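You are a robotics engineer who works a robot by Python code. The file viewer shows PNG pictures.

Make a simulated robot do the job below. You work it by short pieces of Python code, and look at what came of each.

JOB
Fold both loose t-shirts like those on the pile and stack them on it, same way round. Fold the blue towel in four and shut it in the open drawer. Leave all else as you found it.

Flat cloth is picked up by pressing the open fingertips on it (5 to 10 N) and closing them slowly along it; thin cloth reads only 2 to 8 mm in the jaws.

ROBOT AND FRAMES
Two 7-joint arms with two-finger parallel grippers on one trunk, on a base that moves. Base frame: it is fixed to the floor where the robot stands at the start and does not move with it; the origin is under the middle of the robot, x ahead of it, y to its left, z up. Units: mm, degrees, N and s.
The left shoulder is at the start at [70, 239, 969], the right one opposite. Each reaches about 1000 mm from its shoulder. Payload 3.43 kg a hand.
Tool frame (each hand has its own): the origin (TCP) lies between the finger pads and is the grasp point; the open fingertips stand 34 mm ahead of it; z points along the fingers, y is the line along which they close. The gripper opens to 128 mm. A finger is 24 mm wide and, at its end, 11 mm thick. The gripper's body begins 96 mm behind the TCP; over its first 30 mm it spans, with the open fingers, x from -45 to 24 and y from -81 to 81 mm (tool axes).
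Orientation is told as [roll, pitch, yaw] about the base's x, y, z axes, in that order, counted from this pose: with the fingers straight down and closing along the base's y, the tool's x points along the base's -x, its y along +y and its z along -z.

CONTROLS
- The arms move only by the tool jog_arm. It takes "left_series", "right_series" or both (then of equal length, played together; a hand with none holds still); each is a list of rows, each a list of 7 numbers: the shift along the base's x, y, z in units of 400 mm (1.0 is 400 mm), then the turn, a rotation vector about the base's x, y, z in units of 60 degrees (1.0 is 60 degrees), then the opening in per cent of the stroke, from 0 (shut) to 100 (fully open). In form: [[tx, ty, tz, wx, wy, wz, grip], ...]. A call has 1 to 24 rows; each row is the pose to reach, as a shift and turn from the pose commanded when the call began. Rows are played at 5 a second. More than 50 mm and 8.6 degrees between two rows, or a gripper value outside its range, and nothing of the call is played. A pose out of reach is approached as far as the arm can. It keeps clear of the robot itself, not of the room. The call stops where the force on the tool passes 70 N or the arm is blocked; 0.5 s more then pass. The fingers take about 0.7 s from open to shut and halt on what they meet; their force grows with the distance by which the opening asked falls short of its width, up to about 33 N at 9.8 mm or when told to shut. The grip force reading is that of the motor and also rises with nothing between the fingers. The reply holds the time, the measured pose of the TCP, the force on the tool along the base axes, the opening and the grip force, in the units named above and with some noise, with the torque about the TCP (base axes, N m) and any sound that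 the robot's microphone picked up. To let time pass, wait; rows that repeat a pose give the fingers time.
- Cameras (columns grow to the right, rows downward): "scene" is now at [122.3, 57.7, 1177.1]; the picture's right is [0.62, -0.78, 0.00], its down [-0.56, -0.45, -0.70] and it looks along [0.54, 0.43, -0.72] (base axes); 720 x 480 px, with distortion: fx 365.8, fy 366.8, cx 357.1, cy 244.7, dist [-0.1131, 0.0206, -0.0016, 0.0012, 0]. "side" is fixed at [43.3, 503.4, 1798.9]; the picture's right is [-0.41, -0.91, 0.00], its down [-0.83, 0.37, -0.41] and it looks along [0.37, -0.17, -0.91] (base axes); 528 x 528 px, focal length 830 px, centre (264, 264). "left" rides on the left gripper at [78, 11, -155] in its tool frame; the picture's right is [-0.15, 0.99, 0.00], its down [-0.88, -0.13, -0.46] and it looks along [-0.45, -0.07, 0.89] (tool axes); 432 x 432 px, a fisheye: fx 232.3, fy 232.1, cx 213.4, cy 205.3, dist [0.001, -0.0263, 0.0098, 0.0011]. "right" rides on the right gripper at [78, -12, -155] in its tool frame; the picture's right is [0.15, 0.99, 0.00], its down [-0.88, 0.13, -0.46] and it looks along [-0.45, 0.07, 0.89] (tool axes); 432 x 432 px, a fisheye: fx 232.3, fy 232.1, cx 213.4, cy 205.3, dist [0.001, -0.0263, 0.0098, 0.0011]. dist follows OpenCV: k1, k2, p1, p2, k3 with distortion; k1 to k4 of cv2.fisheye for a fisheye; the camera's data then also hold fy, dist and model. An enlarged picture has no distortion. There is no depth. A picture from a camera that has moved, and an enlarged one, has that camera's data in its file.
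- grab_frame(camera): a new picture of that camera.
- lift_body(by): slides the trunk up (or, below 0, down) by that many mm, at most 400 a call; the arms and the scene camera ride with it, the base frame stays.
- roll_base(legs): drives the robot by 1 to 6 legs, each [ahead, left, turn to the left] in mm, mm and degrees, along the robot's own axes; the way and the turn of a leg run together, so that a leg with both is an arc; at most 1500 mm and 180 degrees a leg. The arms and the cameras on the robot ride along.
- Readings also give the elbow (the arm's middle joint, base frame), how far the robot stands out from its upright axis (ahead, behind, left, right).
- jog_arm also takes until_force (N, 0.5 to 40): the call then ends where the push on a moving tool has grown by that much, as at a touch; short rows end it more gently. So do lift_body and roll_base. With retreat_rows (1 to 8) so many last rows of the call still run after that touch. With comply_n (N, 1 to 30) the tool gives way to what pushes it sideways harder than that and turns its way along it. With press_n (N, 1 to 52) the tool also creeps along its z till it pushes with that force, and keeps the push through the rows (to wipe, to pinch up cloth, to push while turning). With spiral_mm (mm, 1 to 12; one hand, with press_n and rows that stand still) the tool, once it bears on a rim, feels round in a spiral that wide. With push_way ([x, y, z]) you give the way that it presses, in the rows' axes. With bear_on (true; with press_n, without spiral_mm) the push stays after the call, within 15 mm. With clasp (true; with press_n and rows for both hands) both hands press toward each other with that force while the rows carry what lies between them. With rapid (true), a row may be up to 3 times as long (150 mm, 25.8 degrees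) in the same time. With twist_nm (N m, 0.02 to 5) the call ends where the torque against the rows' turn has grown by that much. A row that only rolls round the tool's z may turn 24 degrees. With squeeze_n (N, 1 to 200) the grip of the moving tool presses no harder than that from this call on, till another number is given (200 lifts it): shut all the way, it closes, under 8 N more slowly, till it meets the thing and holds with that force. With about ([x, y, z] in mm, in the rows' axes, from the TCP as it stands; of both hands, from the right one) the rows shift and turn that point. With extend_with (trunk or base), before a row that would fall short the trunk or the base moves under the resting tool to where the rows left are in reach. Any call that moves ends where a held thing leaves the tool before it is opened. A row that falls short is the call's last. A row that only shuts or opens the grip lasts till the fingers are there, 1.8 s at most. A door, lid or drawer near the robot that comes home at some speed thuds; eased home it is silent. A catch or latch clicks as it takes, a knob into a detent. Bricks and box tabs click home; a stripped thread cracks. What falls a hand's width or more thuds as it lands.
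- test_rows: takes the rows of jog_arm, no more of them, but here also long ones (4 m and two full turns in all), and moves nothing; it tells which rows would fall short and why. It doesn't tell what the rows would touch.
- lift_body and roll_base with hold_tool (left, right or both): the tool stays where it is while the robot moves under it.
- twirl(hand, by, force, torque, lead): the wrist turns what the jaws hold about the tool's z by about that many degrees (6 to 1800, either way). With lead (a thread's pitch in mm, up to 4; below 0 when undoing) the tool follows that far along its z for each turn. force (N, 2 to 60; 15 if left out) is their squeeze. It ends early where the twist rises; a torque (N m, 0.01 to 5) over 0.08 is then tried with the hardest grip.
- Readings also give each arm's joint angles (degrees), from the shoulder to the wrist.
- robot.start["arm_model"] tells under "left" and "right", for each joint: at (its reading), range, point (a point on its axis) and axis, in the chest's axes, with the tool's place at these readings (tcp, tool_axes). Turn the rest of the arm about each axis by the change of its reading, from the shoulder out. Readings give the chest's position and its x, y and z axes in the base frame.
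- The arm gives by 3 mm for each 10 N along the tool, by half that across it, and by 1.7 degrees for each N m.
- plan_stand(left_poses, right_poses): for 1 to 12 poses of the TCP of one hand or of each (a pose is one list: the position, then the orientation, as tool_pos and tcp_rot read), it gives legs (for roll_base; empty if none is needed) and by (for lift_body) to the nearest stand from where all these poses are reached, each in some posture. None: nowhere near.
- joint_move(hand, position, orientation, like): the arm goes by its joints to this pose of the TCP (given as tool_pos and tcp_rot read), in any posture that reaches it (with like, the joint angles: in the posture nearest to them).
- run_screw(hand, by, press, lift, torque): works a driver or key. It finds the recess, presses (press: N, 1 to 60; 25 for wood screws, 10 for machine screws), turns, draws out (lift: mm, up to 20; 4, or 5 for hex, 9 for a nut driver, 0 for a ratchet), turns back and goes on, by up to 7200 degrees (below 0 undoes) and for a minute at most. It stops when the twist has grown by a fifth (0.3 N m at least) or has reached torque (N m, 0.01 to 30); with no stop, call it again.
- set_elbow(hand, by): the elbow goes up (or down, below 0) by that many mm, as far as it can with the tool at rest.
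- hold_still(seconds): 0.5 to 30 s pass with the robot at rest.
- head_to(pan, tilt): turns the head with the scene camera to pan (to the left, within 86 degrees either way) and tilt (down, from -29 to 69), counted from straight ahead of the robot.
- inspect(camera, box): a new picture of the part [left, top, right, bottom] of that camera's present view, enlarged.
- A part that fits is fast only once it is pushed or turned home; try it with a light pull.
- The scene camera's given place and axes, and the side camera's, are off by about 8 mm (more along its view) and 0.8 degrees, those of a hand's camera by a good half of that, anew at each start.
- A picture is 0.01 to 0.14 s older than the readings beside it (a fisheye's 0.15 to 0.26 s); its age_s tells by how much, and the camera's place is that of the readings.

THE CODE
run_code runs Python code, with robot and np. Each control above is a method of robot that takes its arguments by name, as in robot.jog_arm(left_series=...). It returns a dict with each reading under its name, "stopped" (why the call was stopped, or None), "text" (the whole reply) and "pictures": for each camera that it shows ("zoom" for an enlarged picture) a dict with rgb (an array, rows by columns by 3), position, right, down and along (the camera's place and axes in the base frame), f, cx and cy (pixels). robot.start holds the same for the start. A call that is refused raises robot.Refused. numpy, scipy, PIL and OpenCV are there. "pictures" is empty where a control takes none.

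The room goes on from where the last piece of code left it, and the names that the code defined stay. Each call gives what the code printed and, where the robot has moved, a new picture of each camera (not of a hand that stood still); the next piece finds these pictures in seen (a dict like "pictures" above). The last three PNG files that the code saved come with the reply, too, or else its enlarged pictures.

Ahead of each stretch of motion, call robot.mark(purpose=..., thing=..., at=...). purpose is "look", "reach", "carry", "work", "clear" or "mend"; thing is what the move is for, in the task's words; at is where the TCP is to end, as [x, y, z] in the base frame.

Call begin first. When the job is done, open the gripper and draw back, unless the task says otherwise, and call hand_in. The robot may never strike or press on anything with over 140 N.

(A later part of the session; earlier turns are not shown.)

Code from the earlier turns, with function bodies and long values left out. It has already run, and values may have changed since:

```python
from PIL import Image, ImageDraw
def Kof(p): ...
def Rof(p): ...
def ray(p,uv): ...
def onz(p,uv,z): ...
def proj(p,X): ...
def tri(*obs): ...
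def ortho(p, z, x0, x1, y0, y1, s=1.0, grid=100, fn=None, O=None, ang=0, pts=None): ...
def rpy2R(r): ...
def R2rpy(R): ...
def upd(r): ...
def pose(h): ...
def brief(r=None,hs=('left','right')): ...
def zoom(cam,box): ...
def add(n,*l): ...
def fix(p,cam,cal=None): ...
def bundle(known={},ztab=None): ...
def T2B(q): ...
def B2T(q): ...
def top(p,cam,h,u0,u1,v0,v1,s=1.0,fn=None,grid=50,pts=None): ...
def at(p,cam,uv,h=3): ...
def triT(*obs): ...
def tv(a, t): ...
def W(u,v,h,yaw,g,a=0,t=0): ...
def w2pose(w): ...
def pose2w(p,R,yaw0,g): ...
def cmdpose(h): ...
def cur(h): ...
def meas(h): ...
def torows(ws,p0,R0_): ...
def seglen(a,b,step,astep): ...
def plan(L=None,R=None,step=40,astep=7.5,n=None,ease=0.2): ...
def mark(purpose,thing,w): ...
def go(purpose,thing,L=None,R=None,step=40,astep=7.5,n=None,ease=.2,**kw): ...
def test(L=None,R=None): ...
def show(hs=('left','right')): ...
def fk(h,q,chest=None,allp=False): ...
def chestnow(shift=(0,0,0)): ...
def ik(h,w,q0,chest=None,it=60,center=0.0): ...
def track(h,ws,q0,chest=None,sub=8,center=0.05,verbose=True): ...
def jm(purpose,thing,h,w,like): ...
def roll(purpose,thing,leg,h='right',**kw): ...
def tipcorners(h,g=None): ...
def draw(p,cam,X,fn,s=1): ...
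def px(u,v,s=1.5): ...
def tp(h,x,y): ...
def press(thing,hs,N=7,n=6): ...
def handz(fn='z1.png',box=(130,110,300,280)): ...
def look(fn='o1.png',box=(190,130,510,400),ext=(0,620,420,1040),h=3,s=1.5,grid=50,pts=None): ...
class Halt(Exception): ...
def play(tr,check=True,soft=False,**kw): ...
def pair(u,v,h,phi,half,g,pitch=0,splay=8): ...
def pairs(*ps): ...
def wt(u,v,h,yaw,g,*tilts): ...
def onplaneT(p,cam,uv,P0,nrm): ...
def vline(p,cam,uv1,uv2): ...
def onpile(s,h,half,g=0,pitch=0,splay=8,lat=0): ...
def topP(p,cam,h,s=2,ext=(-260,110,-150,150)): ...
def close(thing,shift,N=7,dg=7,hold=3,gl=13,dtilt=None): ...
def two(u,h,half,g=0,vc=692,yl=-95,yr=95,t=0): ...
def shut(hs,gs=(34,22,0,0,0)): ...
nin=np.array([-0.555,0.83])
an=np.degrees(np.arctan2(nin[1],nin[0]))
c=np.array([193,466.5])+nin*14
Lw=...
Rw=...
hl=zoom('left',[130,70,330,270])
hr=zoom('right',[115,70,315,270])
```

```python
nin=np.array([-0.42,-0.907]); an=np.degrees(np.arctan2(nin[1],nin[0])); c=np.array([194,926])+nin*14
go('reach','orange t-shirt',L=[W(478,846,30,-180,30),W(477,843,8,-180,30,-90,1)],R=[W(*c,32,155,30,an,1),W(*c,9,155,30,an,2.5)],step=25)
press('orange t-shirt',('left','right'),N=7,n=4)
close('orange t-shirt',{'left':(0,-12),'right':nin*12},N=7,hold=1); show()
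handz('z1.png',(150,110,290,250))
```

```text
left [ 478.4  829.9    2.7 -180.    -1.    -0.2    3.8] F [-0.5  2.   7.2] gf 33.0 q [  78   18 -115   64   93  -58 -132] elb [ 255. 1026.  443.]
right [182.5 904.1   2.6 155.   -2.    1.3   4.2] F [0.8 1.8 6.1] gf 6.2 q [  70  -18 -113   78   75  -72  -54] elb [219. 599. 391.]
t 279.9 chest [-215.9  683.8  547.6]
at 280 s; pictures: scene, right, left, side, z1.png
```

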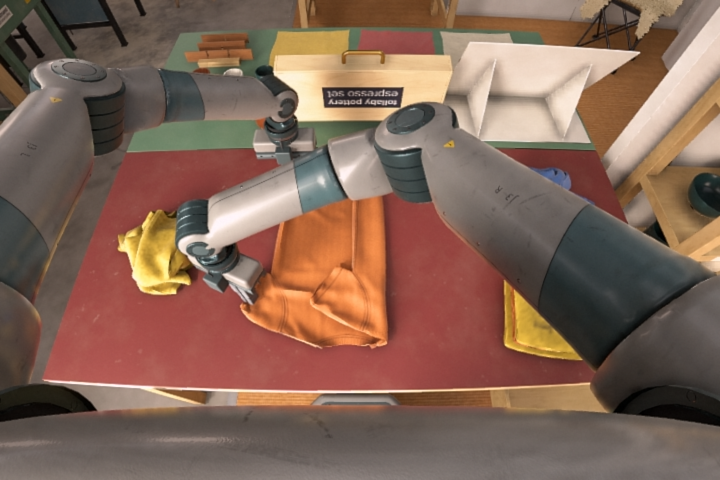

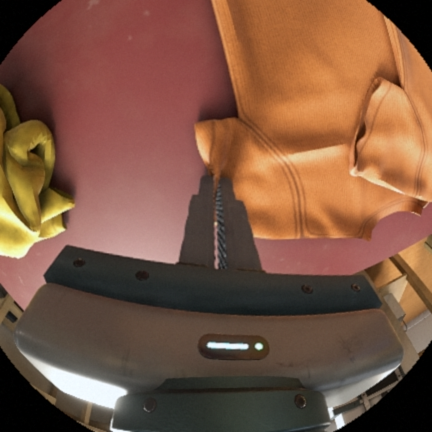

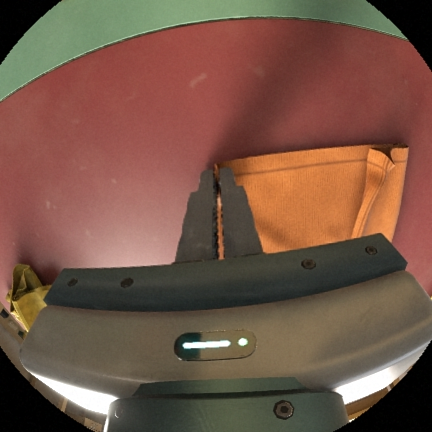

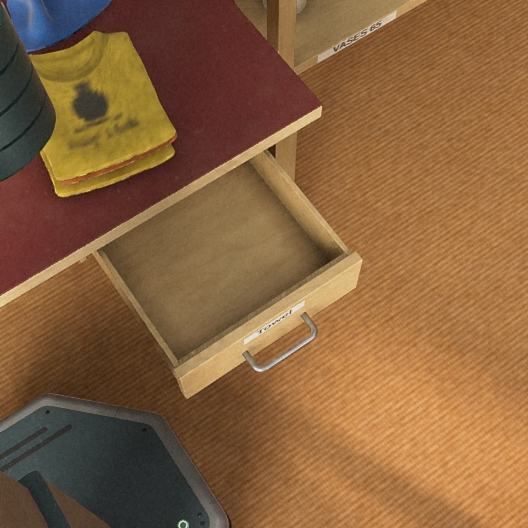

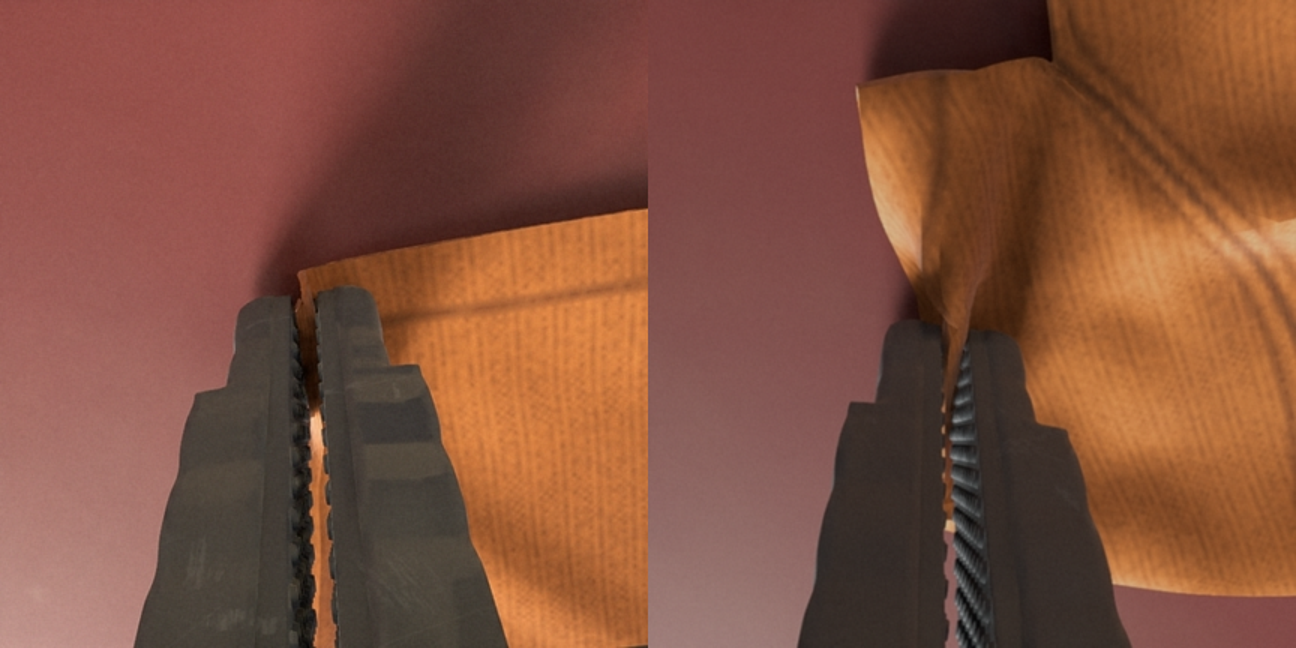

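```python
Lw=[W(478,824,24,-180,0),W(478,806,44,-180,0),W(478,784,50,-180,0),W(478,768,38,-180,0),W(478,761,13,-180,0)]
Rw=[W(182,888,42,158,0),W(181,840,88,170,0),W(180,775,98,186,0),W(180,712,66,200,0),W(179,686,24,205,0)]
go('work','orange t-shirt',L=Lw,R=Rw,step=30); show()
z=look(box=(240,140,460,380),ext=(40,540,560,860),s=1.8,grid=20); handz('z1.png',(100,60,330,290))
```

```text
left [ 476.8  760.    11.8 -179.9   -0.2    0.4    3.8] F [-0.2  0.5  0.8] gf 32.8 q [  78   11 -114   61   93  -61 -128] elb [265. 973. 442.]
right [179.4 685.1  23.8 204.9  -0.1  -0.    4. ] F [-0.3  0.6  0.5] gf 5.0 q [  79    9 -122  114   64  -65  -92] elb [265. 398. 446.]
t 283.6 chest [-214.6  682.2  547.5]
at 284 s; pictures: scene, right, left, side, o1.png, z1.png
```

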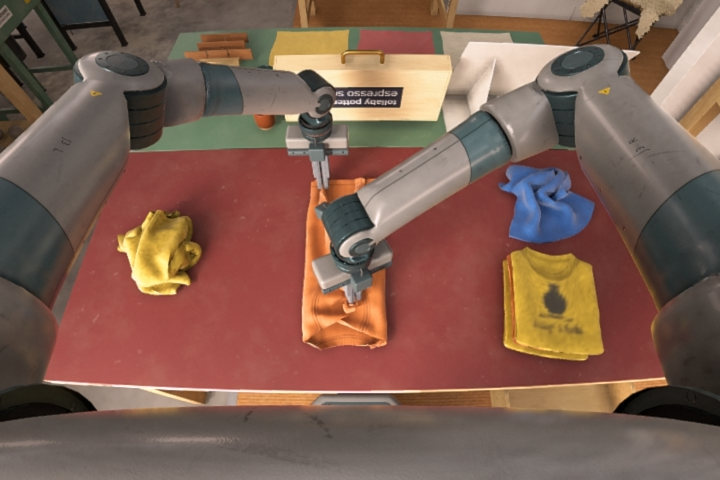

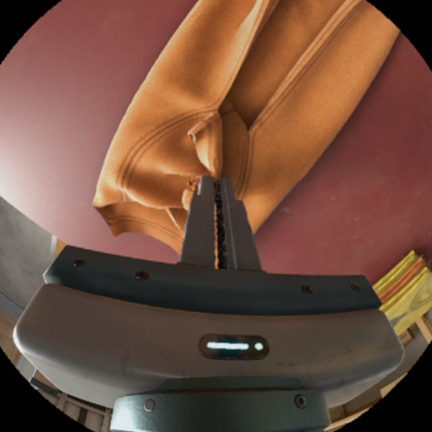

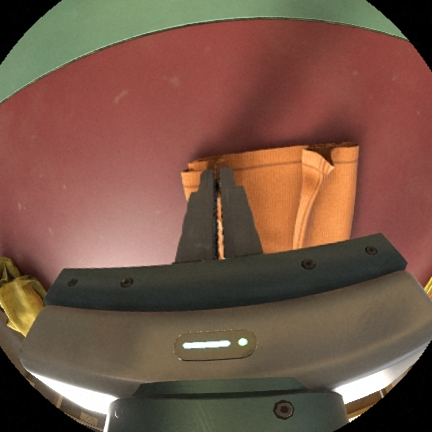

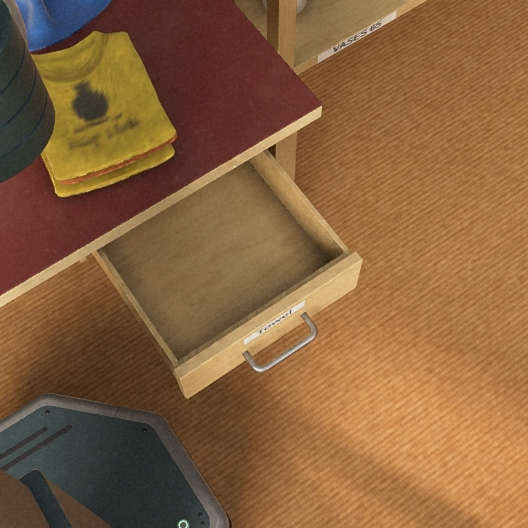

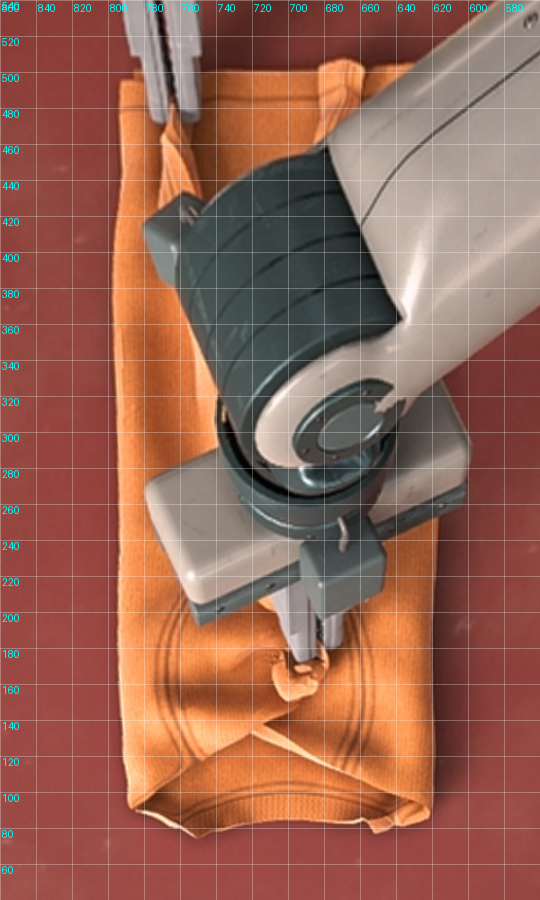

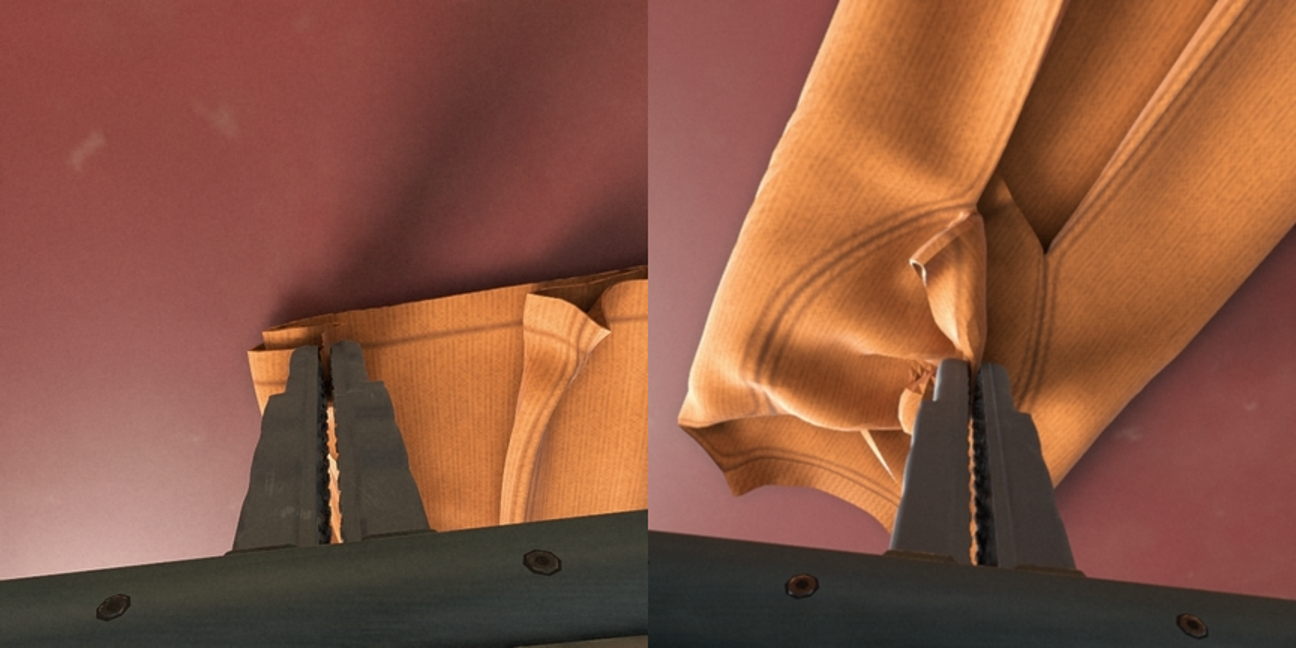

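```python
Lw=[W(477,760,13,-180,16),W(477,744,14,-180,16),W(477,728,15,-180,16),W(475,740,60,-165,24),W(470,785,95,-120,34),W(470,790,90,-90,34,-90,5)]
Rw=[W(179,685,23,205,16),W(185,668,22,205,16),W(191,650,22,205,16),W(215,630,70,190,24),W(380,605,115,125,34),W(470,615,90,90,34,90,5)]
go('clear','orange t-shirt',L=Lw,R=Rw,step=38); show()
z=look(box=(240,140,460,380),ext=(40,540,560,860),s=2,grid=20,h=7)
hl=zoom('left',[130,70,330,270]); hr=zoom('right',[115,70,315,270])
Image.fromarray(np.concatenate([np.array(top(hl,'left',7,420,540,700,820,4,None,10)),np.array(top(hr,'right',7,420,540,590,710,4,None,10))],1)).save('o2.png')
```

```text
left [469.5 789.2  88.  -90.1  -5.3   0.   33.8] F [0.2 0.4 0. ] gf 0.0 q [  86   20 -115   75   97  -59  -37] elb [ 261. 1041.  504.]
right [470.  614.   89.2  90.1   4.8   0.3  35. ] F [-0.8 -0.1  0.2] gf 0.0 q [  81   17 -105   71   90  -67  -35] elb [260. 346. 470.]
t 288.9 chest [-213.7  682.2  548.6]
at 289 s; pictures: scene, right, left, side, o1.png, o2.png
```

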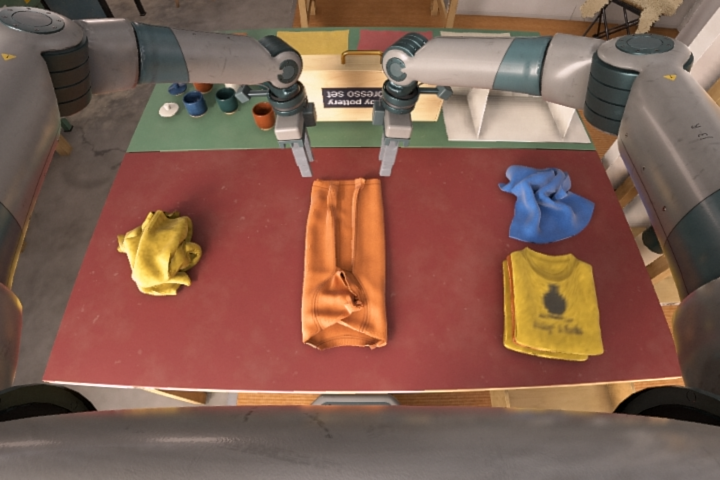

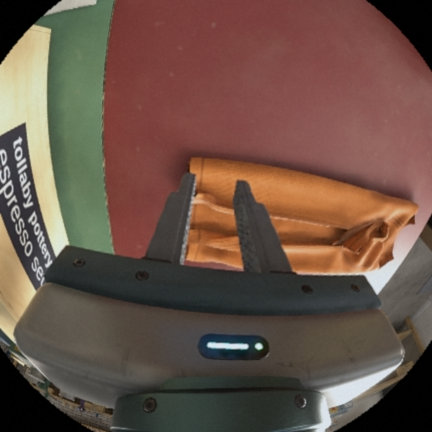

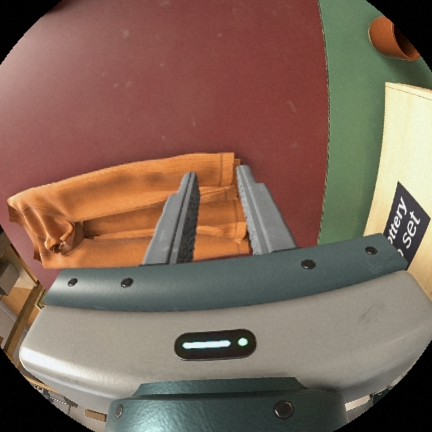

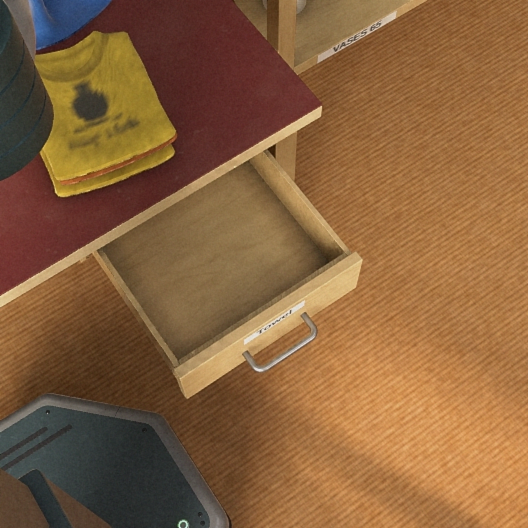

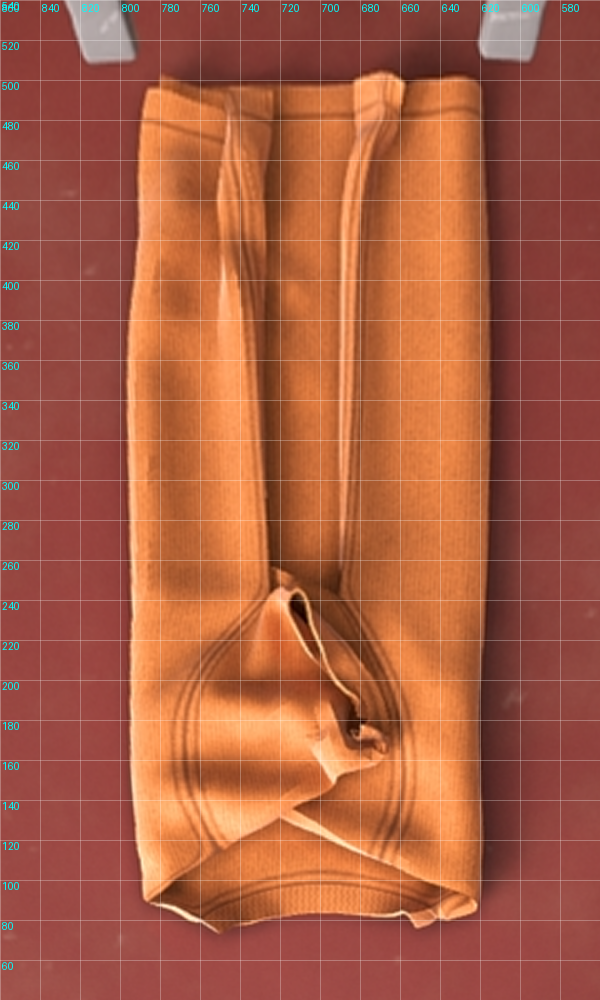

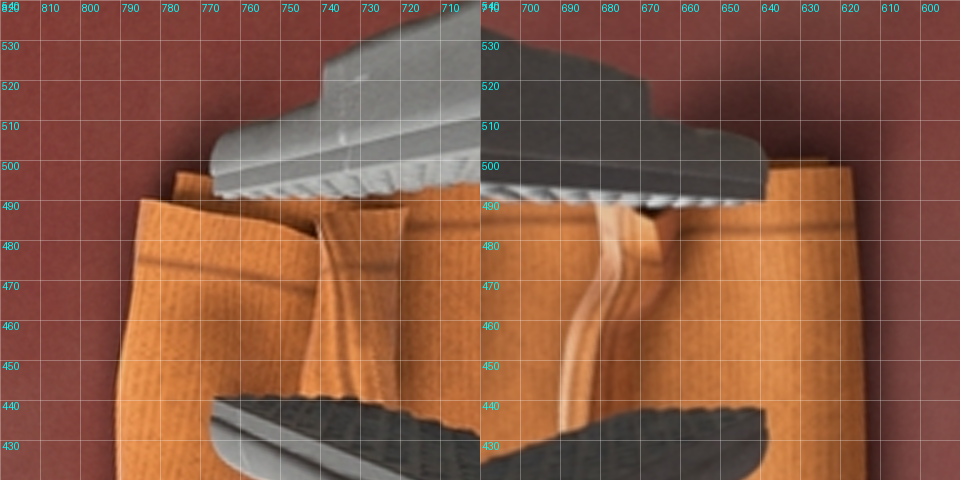

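```python
Lw=[wt(481,771,40,-90,34,(-90,5),(180,3)),wt(481,768,13,-90,34,(-90,5),(180,5))]
Rw=[wt(484,633,40,90,34,(90,5),(180,3)),wt(484,635,13,90,34,(90,5),(180,5))]
go('reach','orange t-shirt',L=Lw,R=Rw,step=25)
press('orange t-shirt',('left','right'),N=8,n=5); show()
close('orange t-shirt',{'left':(-11,0),'right':(-11,0)},N=8,hold=1,dtilt={'left':tv(180,4),'right':tv(180,4)}); show()
handz('z1.png',(150,110,290,250))
```

```text
left [479.7 767.3   4.1 -89.8  -4.9   4.7  33.5] F [-0.1  2.2 11.8] gf 0.1 q [  75   11 -111   52  101  -62  -50] elb [260. 973. 425.]
right [482.2 635.3   3.7  89.9   4.8   5.1  34.2] F [-2.8 -2.  10.8] gf 0.0 q [  72    6 -104   46   95  -67  -50] elb [254. 428. 405.]
t 291.8 chest [-217.2  682.1  548.8]
left [469.5 766.7   3.9 -89.8  -5.2   8.9   6.2] F [2.2 0.3 5.1] gf 7.9 q [  75   10 -110   49  103  -66  -53] elb [259. 965. 420.]
right [473.1 635.6   3.9  89.9   5.    9.    6.5] F [ 1.5 -0.1  7. ] gf 14.3 q [  71    5 -102   42   97  -71  -53] elb [253. 436. 401.]
t 293.4 chest [-214.8  682.2  548.4]
at 293 s; pictures: scene, right, left, side, z1.png
```

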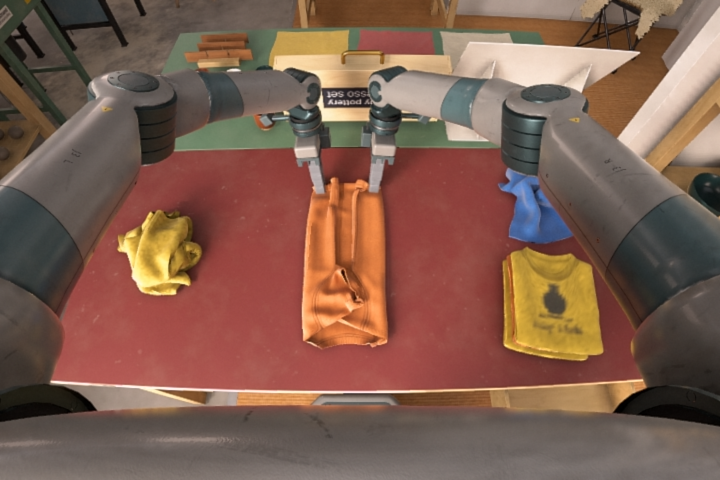

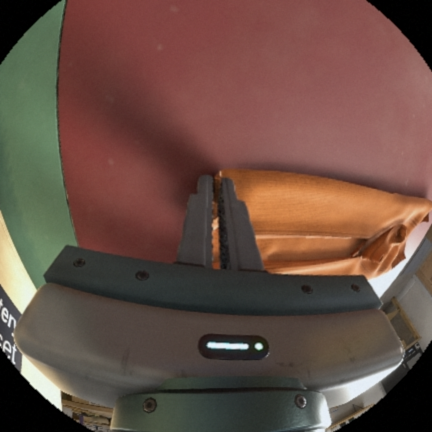

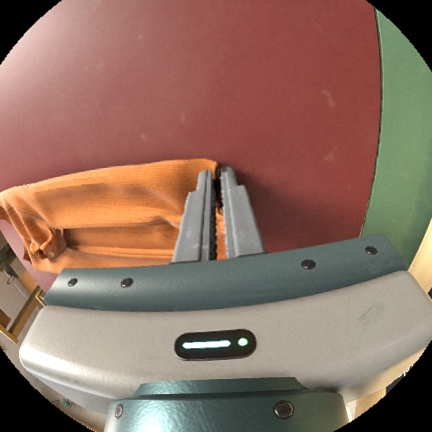

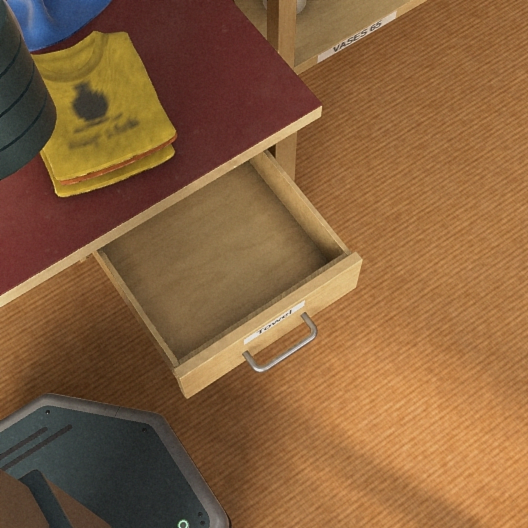

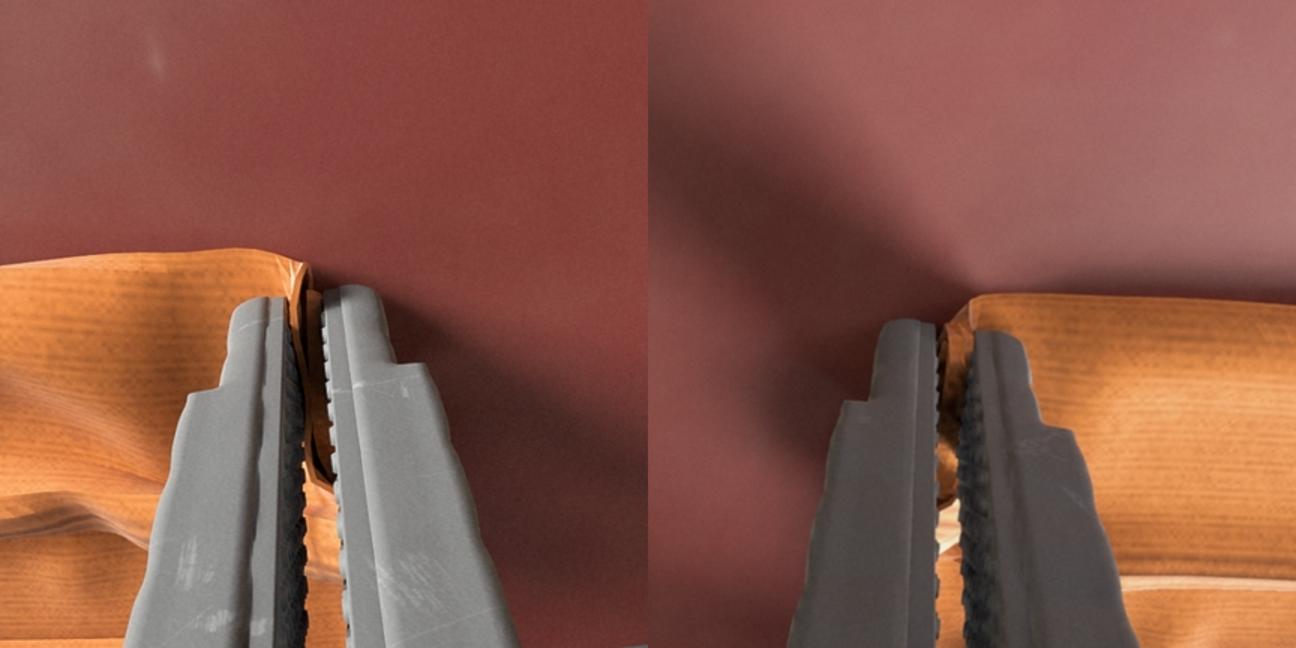

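```python
s_=pairs(pair(466,701,16,90,66,0,8,5),pair(425,701,85,90,66,0,4,6),pair(350,701,142,90,66,0,0,6),pair(265,702,152,90,66,0,-2,6),pair(180,702,112,90,66,0,-5,6),pair(128,702,55,90,66,0,-8,6),pair(114,702,19,90,66,0,-10,5))
go('work','orange t-shirt',**s_,step=36); show()
z=look(box=(240,200,460,400),ext=(40,340,560,860),s=2,grid=20,h=15); handz('z1.png',(100,60,330,290))
```

```text
left [112.4 768.   18.2 -90.3  -5.1  -9.7   4. ] F [0.8 0.  1. ] gf 33.1 q [  70   24 -127  135   32  -77   36] elb [ 223. 1068.  389.]
right [112.7 635.6  18.5  90.1   5.   -9.8   4.2] F [-0.7  0.1  1.5] gf 33.3 q [  66   20 -121  132   36  -81   34] elb [220. 324. 364.]
t 297.5 chest [-216.1  682.1  548.2]
at 298 s; pictures: scene, right, left, side, o1.png, z1.png
```

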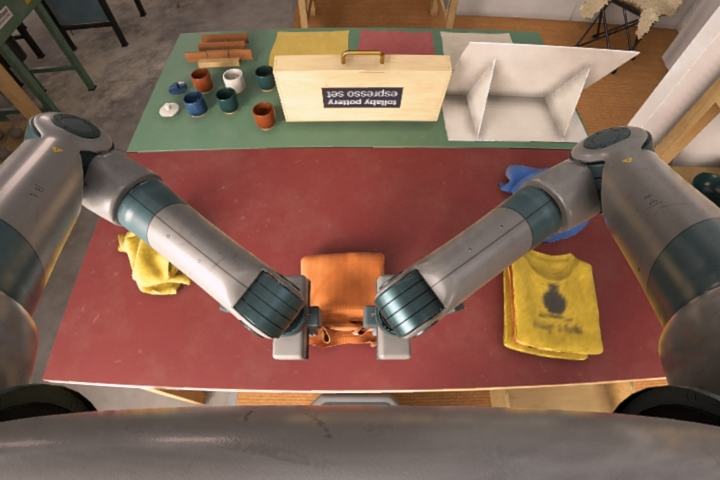

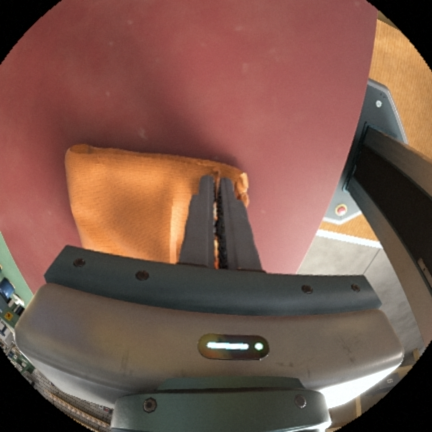

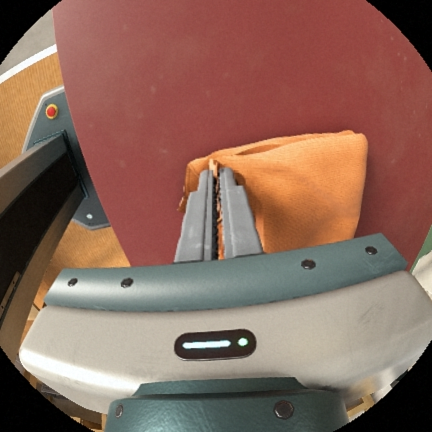

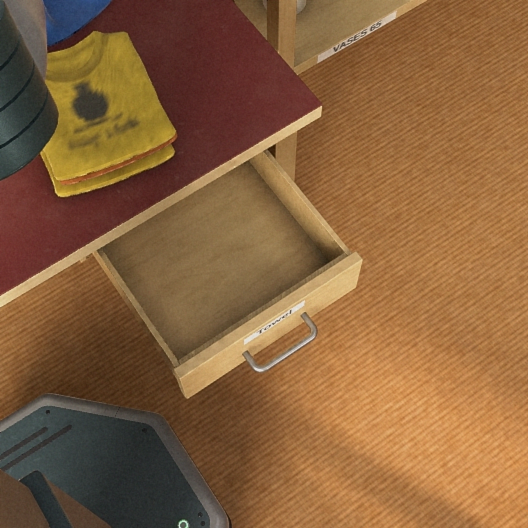

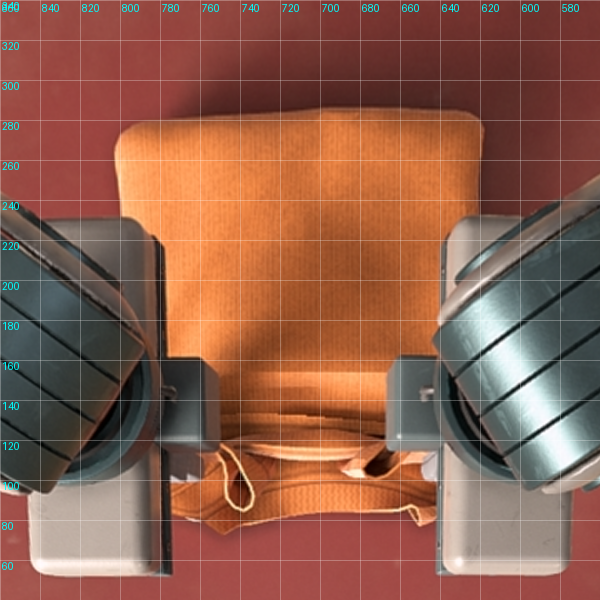

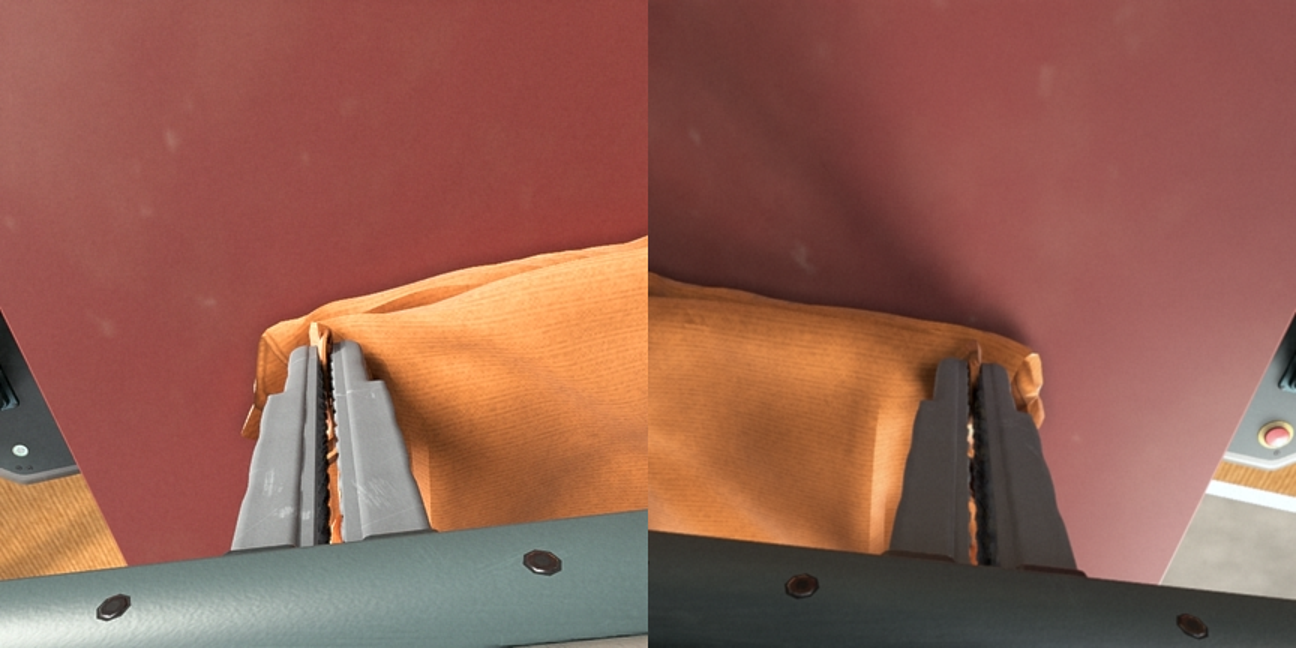

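```python
s_=pairs(pair(103,702,17,90,66,24,-11,5),pair(96,702,13,90,66,40,-12,5))
go('reach','orange t-shirt',**s_,n=4)
press('orange t-shirt',('left','right'),N=8,n=5); show()
handz('z1.png',(140,100,300,260)); z=zoom('scene',[300,300,390,360])
```

```text
left [ 95.6 768.3   7.5 -90.4  -4.8 -11.4  40. ] F [-0.8  2.7  9.5] gf 0.1 q [  67   23 -128  136   28  -81   39] elb [ 215. 1062.  366.]
right [ 95.5 636.2   7.6  90.1   5.  -11.7  40.2] F [-0.3 -0.4  2.4] gf 0.0 q [  63   18 -122  133   31  -84   37] elb [211. 331. 342.]
t 300.7 chest [-216.9  682.3  548.3]
at 301 s; pictures: scene, right, left, side, z1.png
```

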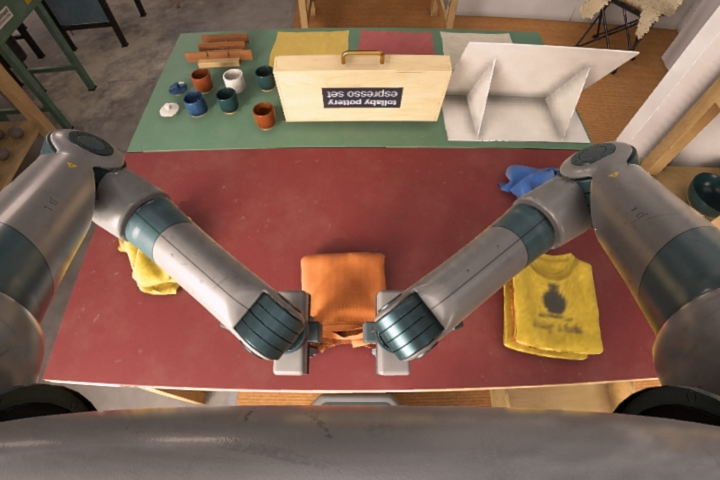

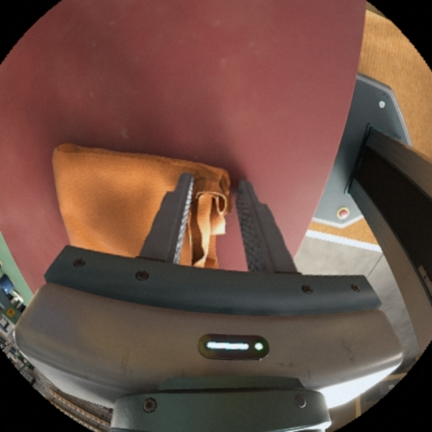

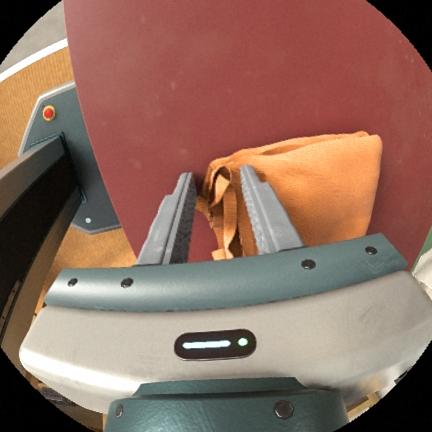

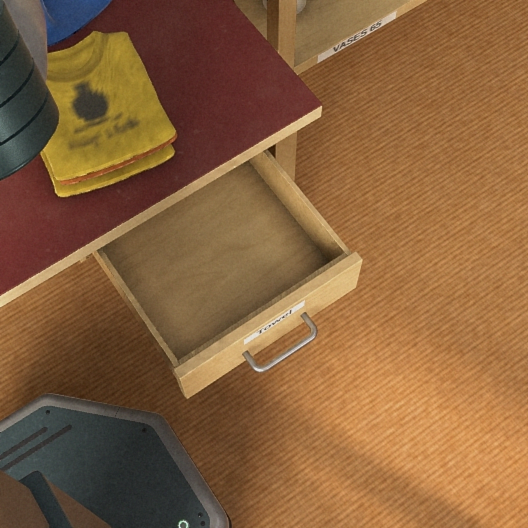

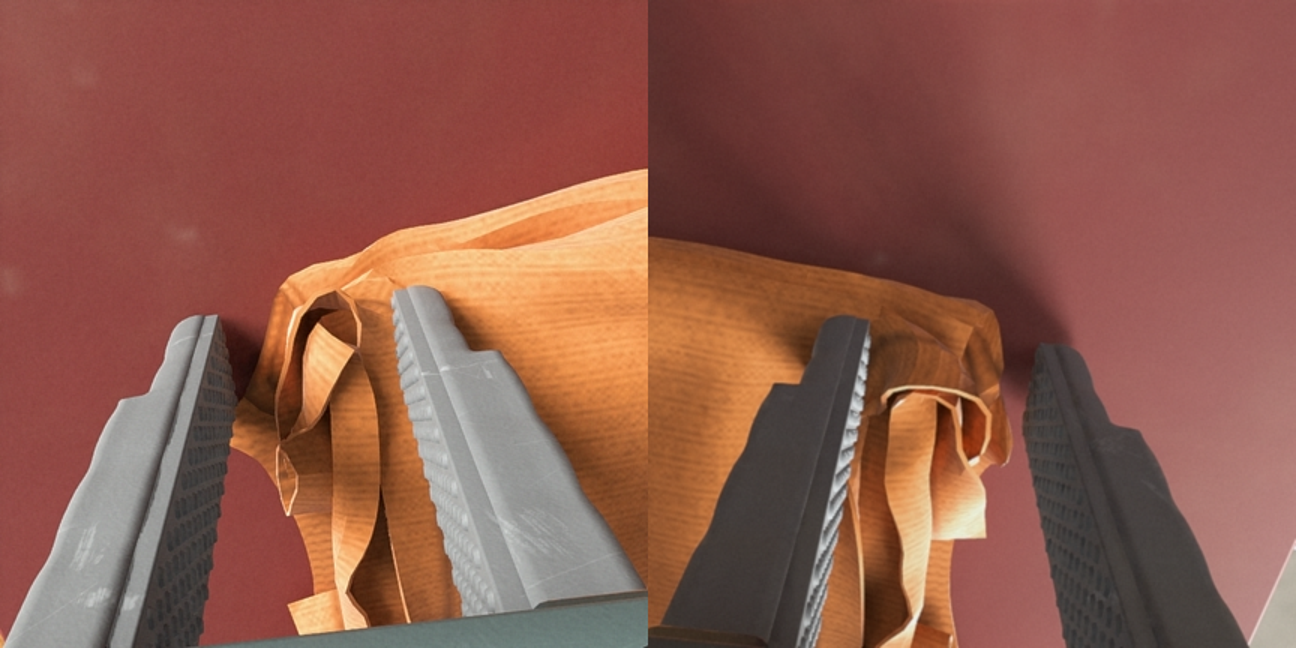

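```python
test(**pairs(pair(109,702,7,90,66,0,-24,5),pair(125,702,60,90,66,0,-12,6)))
close('orange t-shirt',{'left':(13,0),'right':(13,0)},N=8,hold=1,dtilt={'left':tv(0,11),'right':tv(0,11)}); show()
handz('z1.png',(150,110,290,250))
```

```text
TEST: every row is in reach
left [107.7 768.    7.6 -90.4  -4.9 -22.5   6. ] F [-2.6  1.   5.4] gf 7.4 q [  62   21 -131  137   15  -92   42] elb [ 205. 1047.  336.]
right [108.8 636.    8.1  90.2   5.1 -22.6   7. ] F [-3.1  0.9  6. ] gf 10.2 q [  60   16 -126  134   18  -94   41] elb [202. 347. 319.]
t 302.3 chest [-217.5  682.1  548.2]
at 302 s; pictures: scene, right, left, side, z1.png
```

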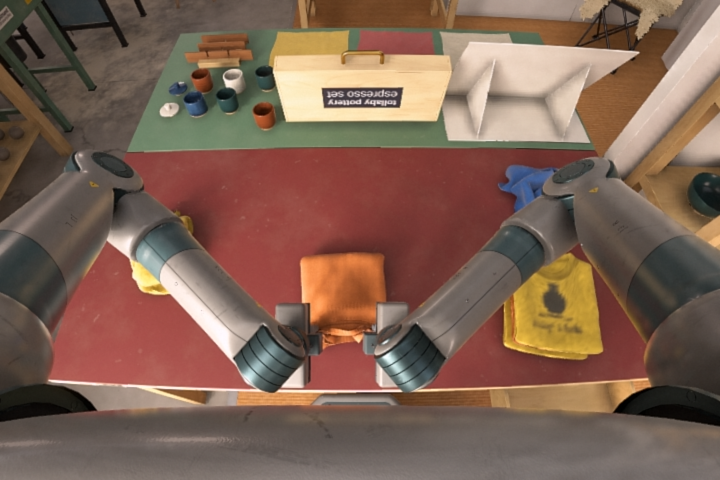

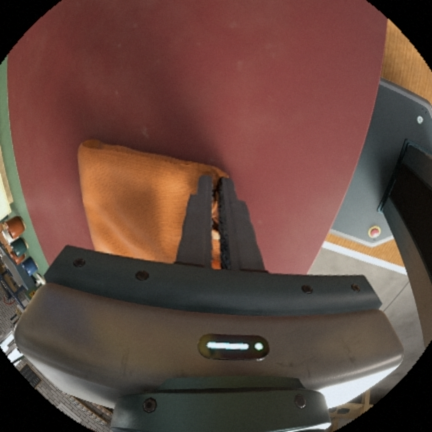

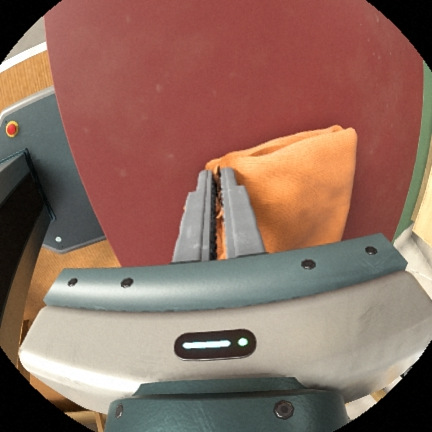

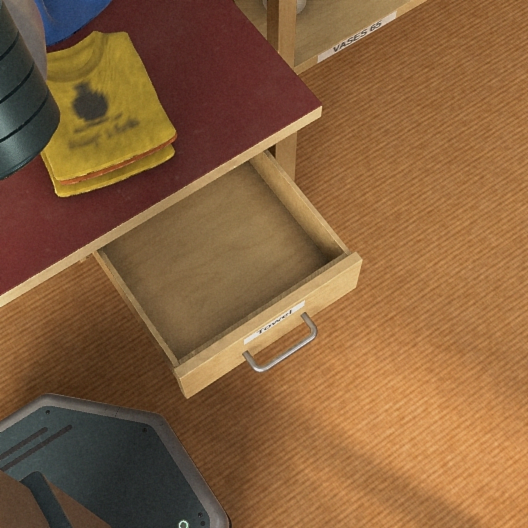

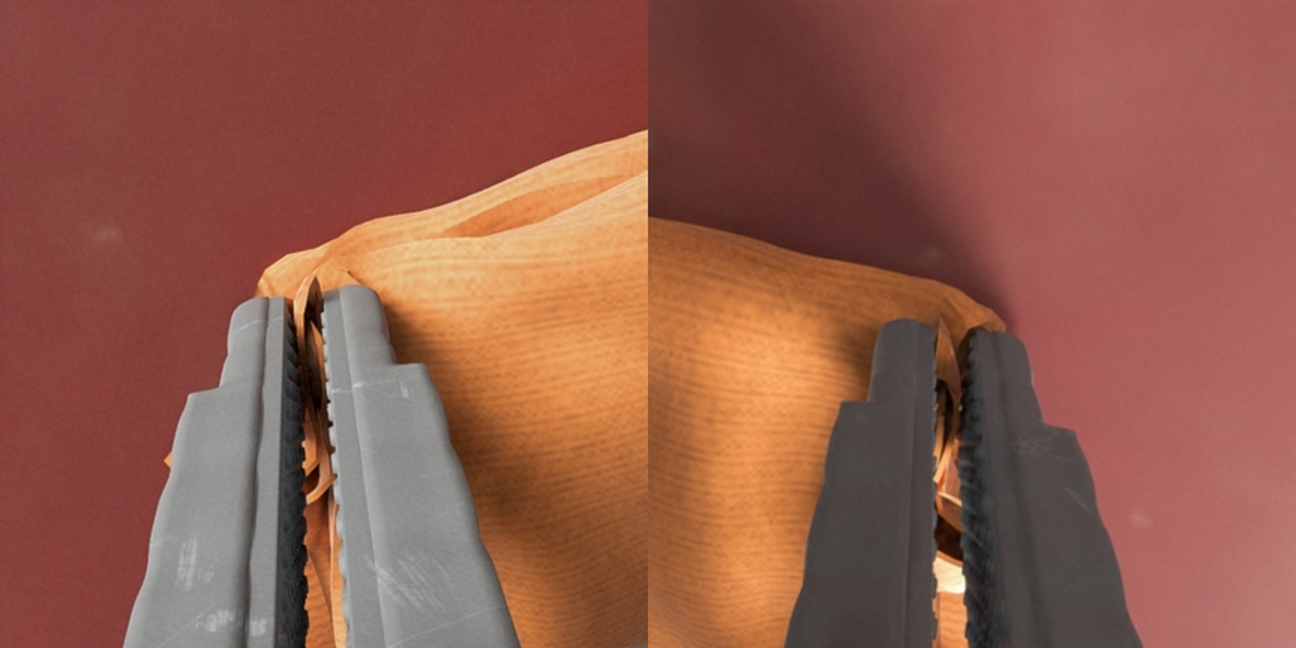

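```python
s_=pairs(pair(107,702,15,90,66,0,-21,5),pair(120,702,48,90,66,0,-8,6))
go('carry','orange t-shirt',**s_,n=6); show()
handz('z1.png',(120,80,320,280)); z=zoom('scene',[280,270,410,370])
```

```text
left [120.4 768.4  47.  -89.6  -6.2  -8.2   4. ] F [-0.4  0.2 -0.3] gf 33.1 q [  70   28 -120  137   38  -78   31] elb [ 214. 1095.  395.]
right [119.4 636.   48.4  89.7   5.6  -8.2   6. ] F [-1.1  0.2  0.1] gf 6.4 q [  69   21 -117  134   41  -81   33] elb [224. 314. 381.]
t 304.0 chest [-215.7  682.3  548. ]
at 305 s; pictures: scene, right, left, side, z1.png
```

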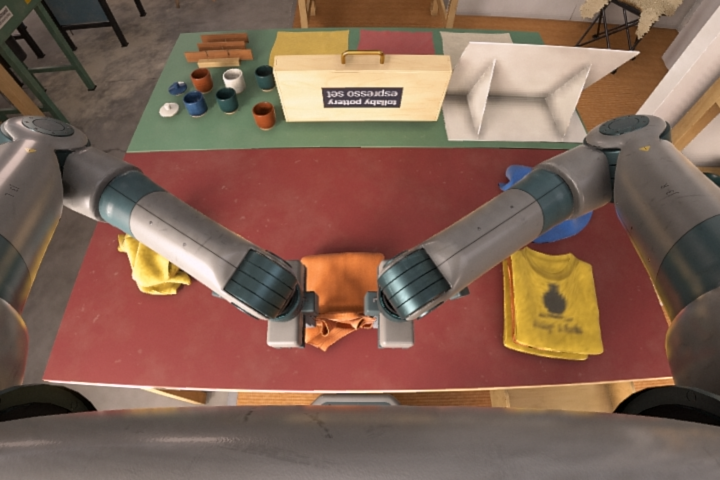

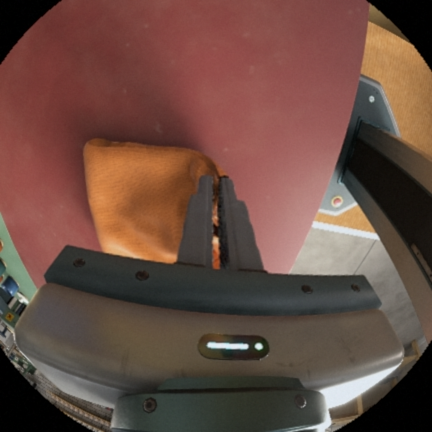

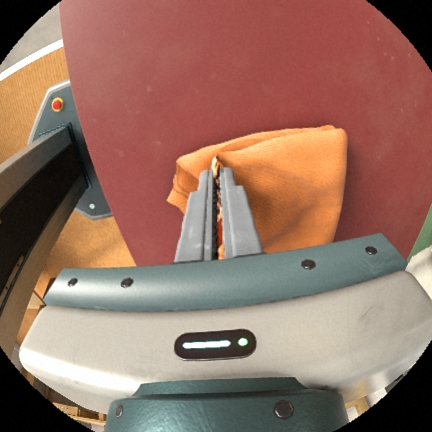

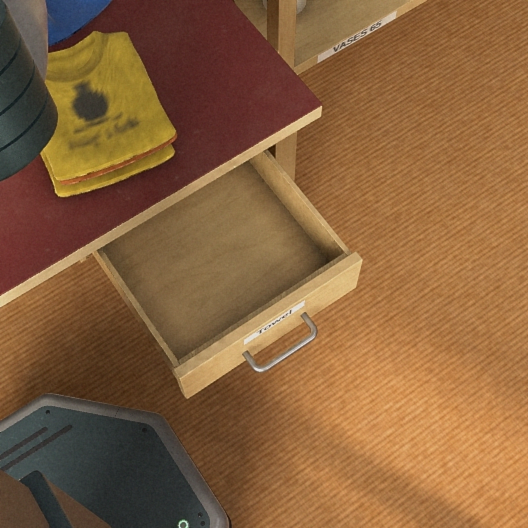

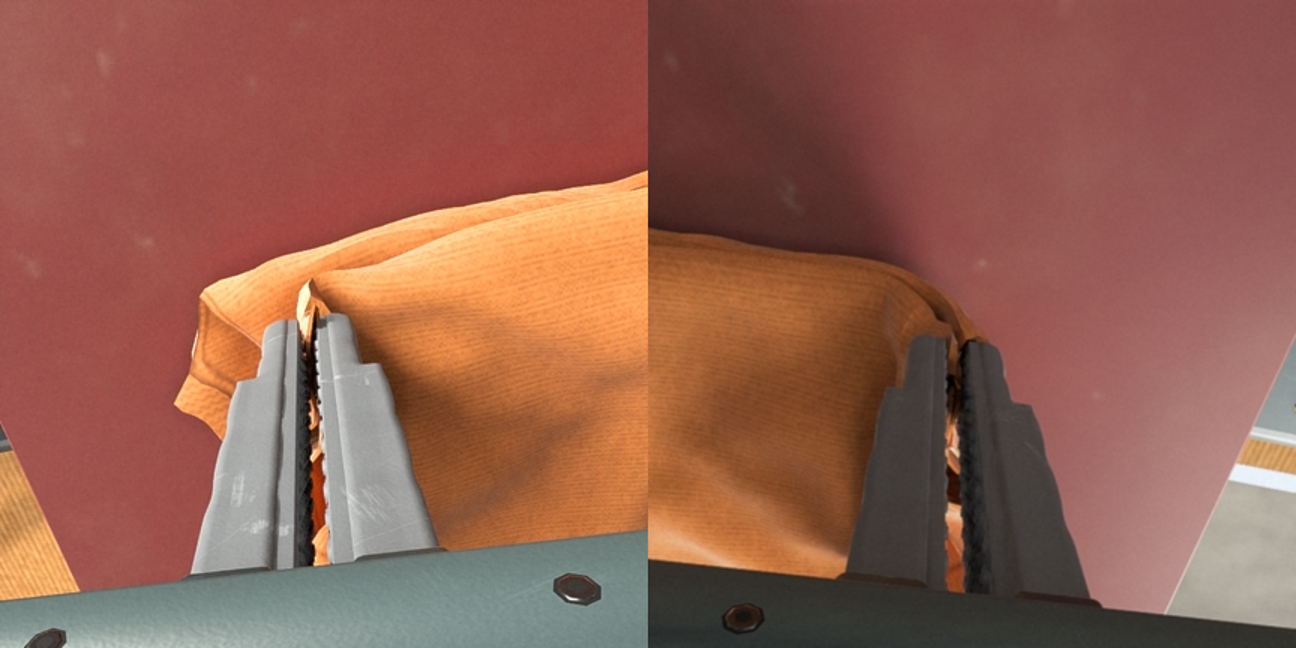

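```python
go('mend','orange t-shirt',L=[wt(113,768,24,-90,0,(-90,5),(0,9)),wt(112,767,19,-90,42,(-90,4),(0,10)),wt(111,767,14,-90,42,(-90,4),(0,10))],R=[wt(108,636,22,90,0,(90,5),(0,10)),wt(104,636,14,90,0,(90,5),(0,10)),wt(103,636,13,90,0,(90,5),(0,10))],n=7)
press('orange t-shirt',('left',),N=9,n=5); show()
z=zoom('left',[150,110,290,250])
```

```text
left [112.8 766.1   7.4 -90.   -3.9 -10.   42. ] F [-0.5  2.1 10. ] gf 0.1 q [  65   25 -122  133   33  -80   32] elb [ 206. 1077.  361.]
right [102.3 636.2  14.1  90.    4.8 -10.3   6.5] F [-0.5 -0.   3. ] gf 7.7 q [  64   20 -120  132   34  -83   34] elb [211. 324. 347.]
t 307.8 chest [-217.1  682.2  548.2]
at 308 s; pictures: scene, right, left, side, 425_zoom.png
```

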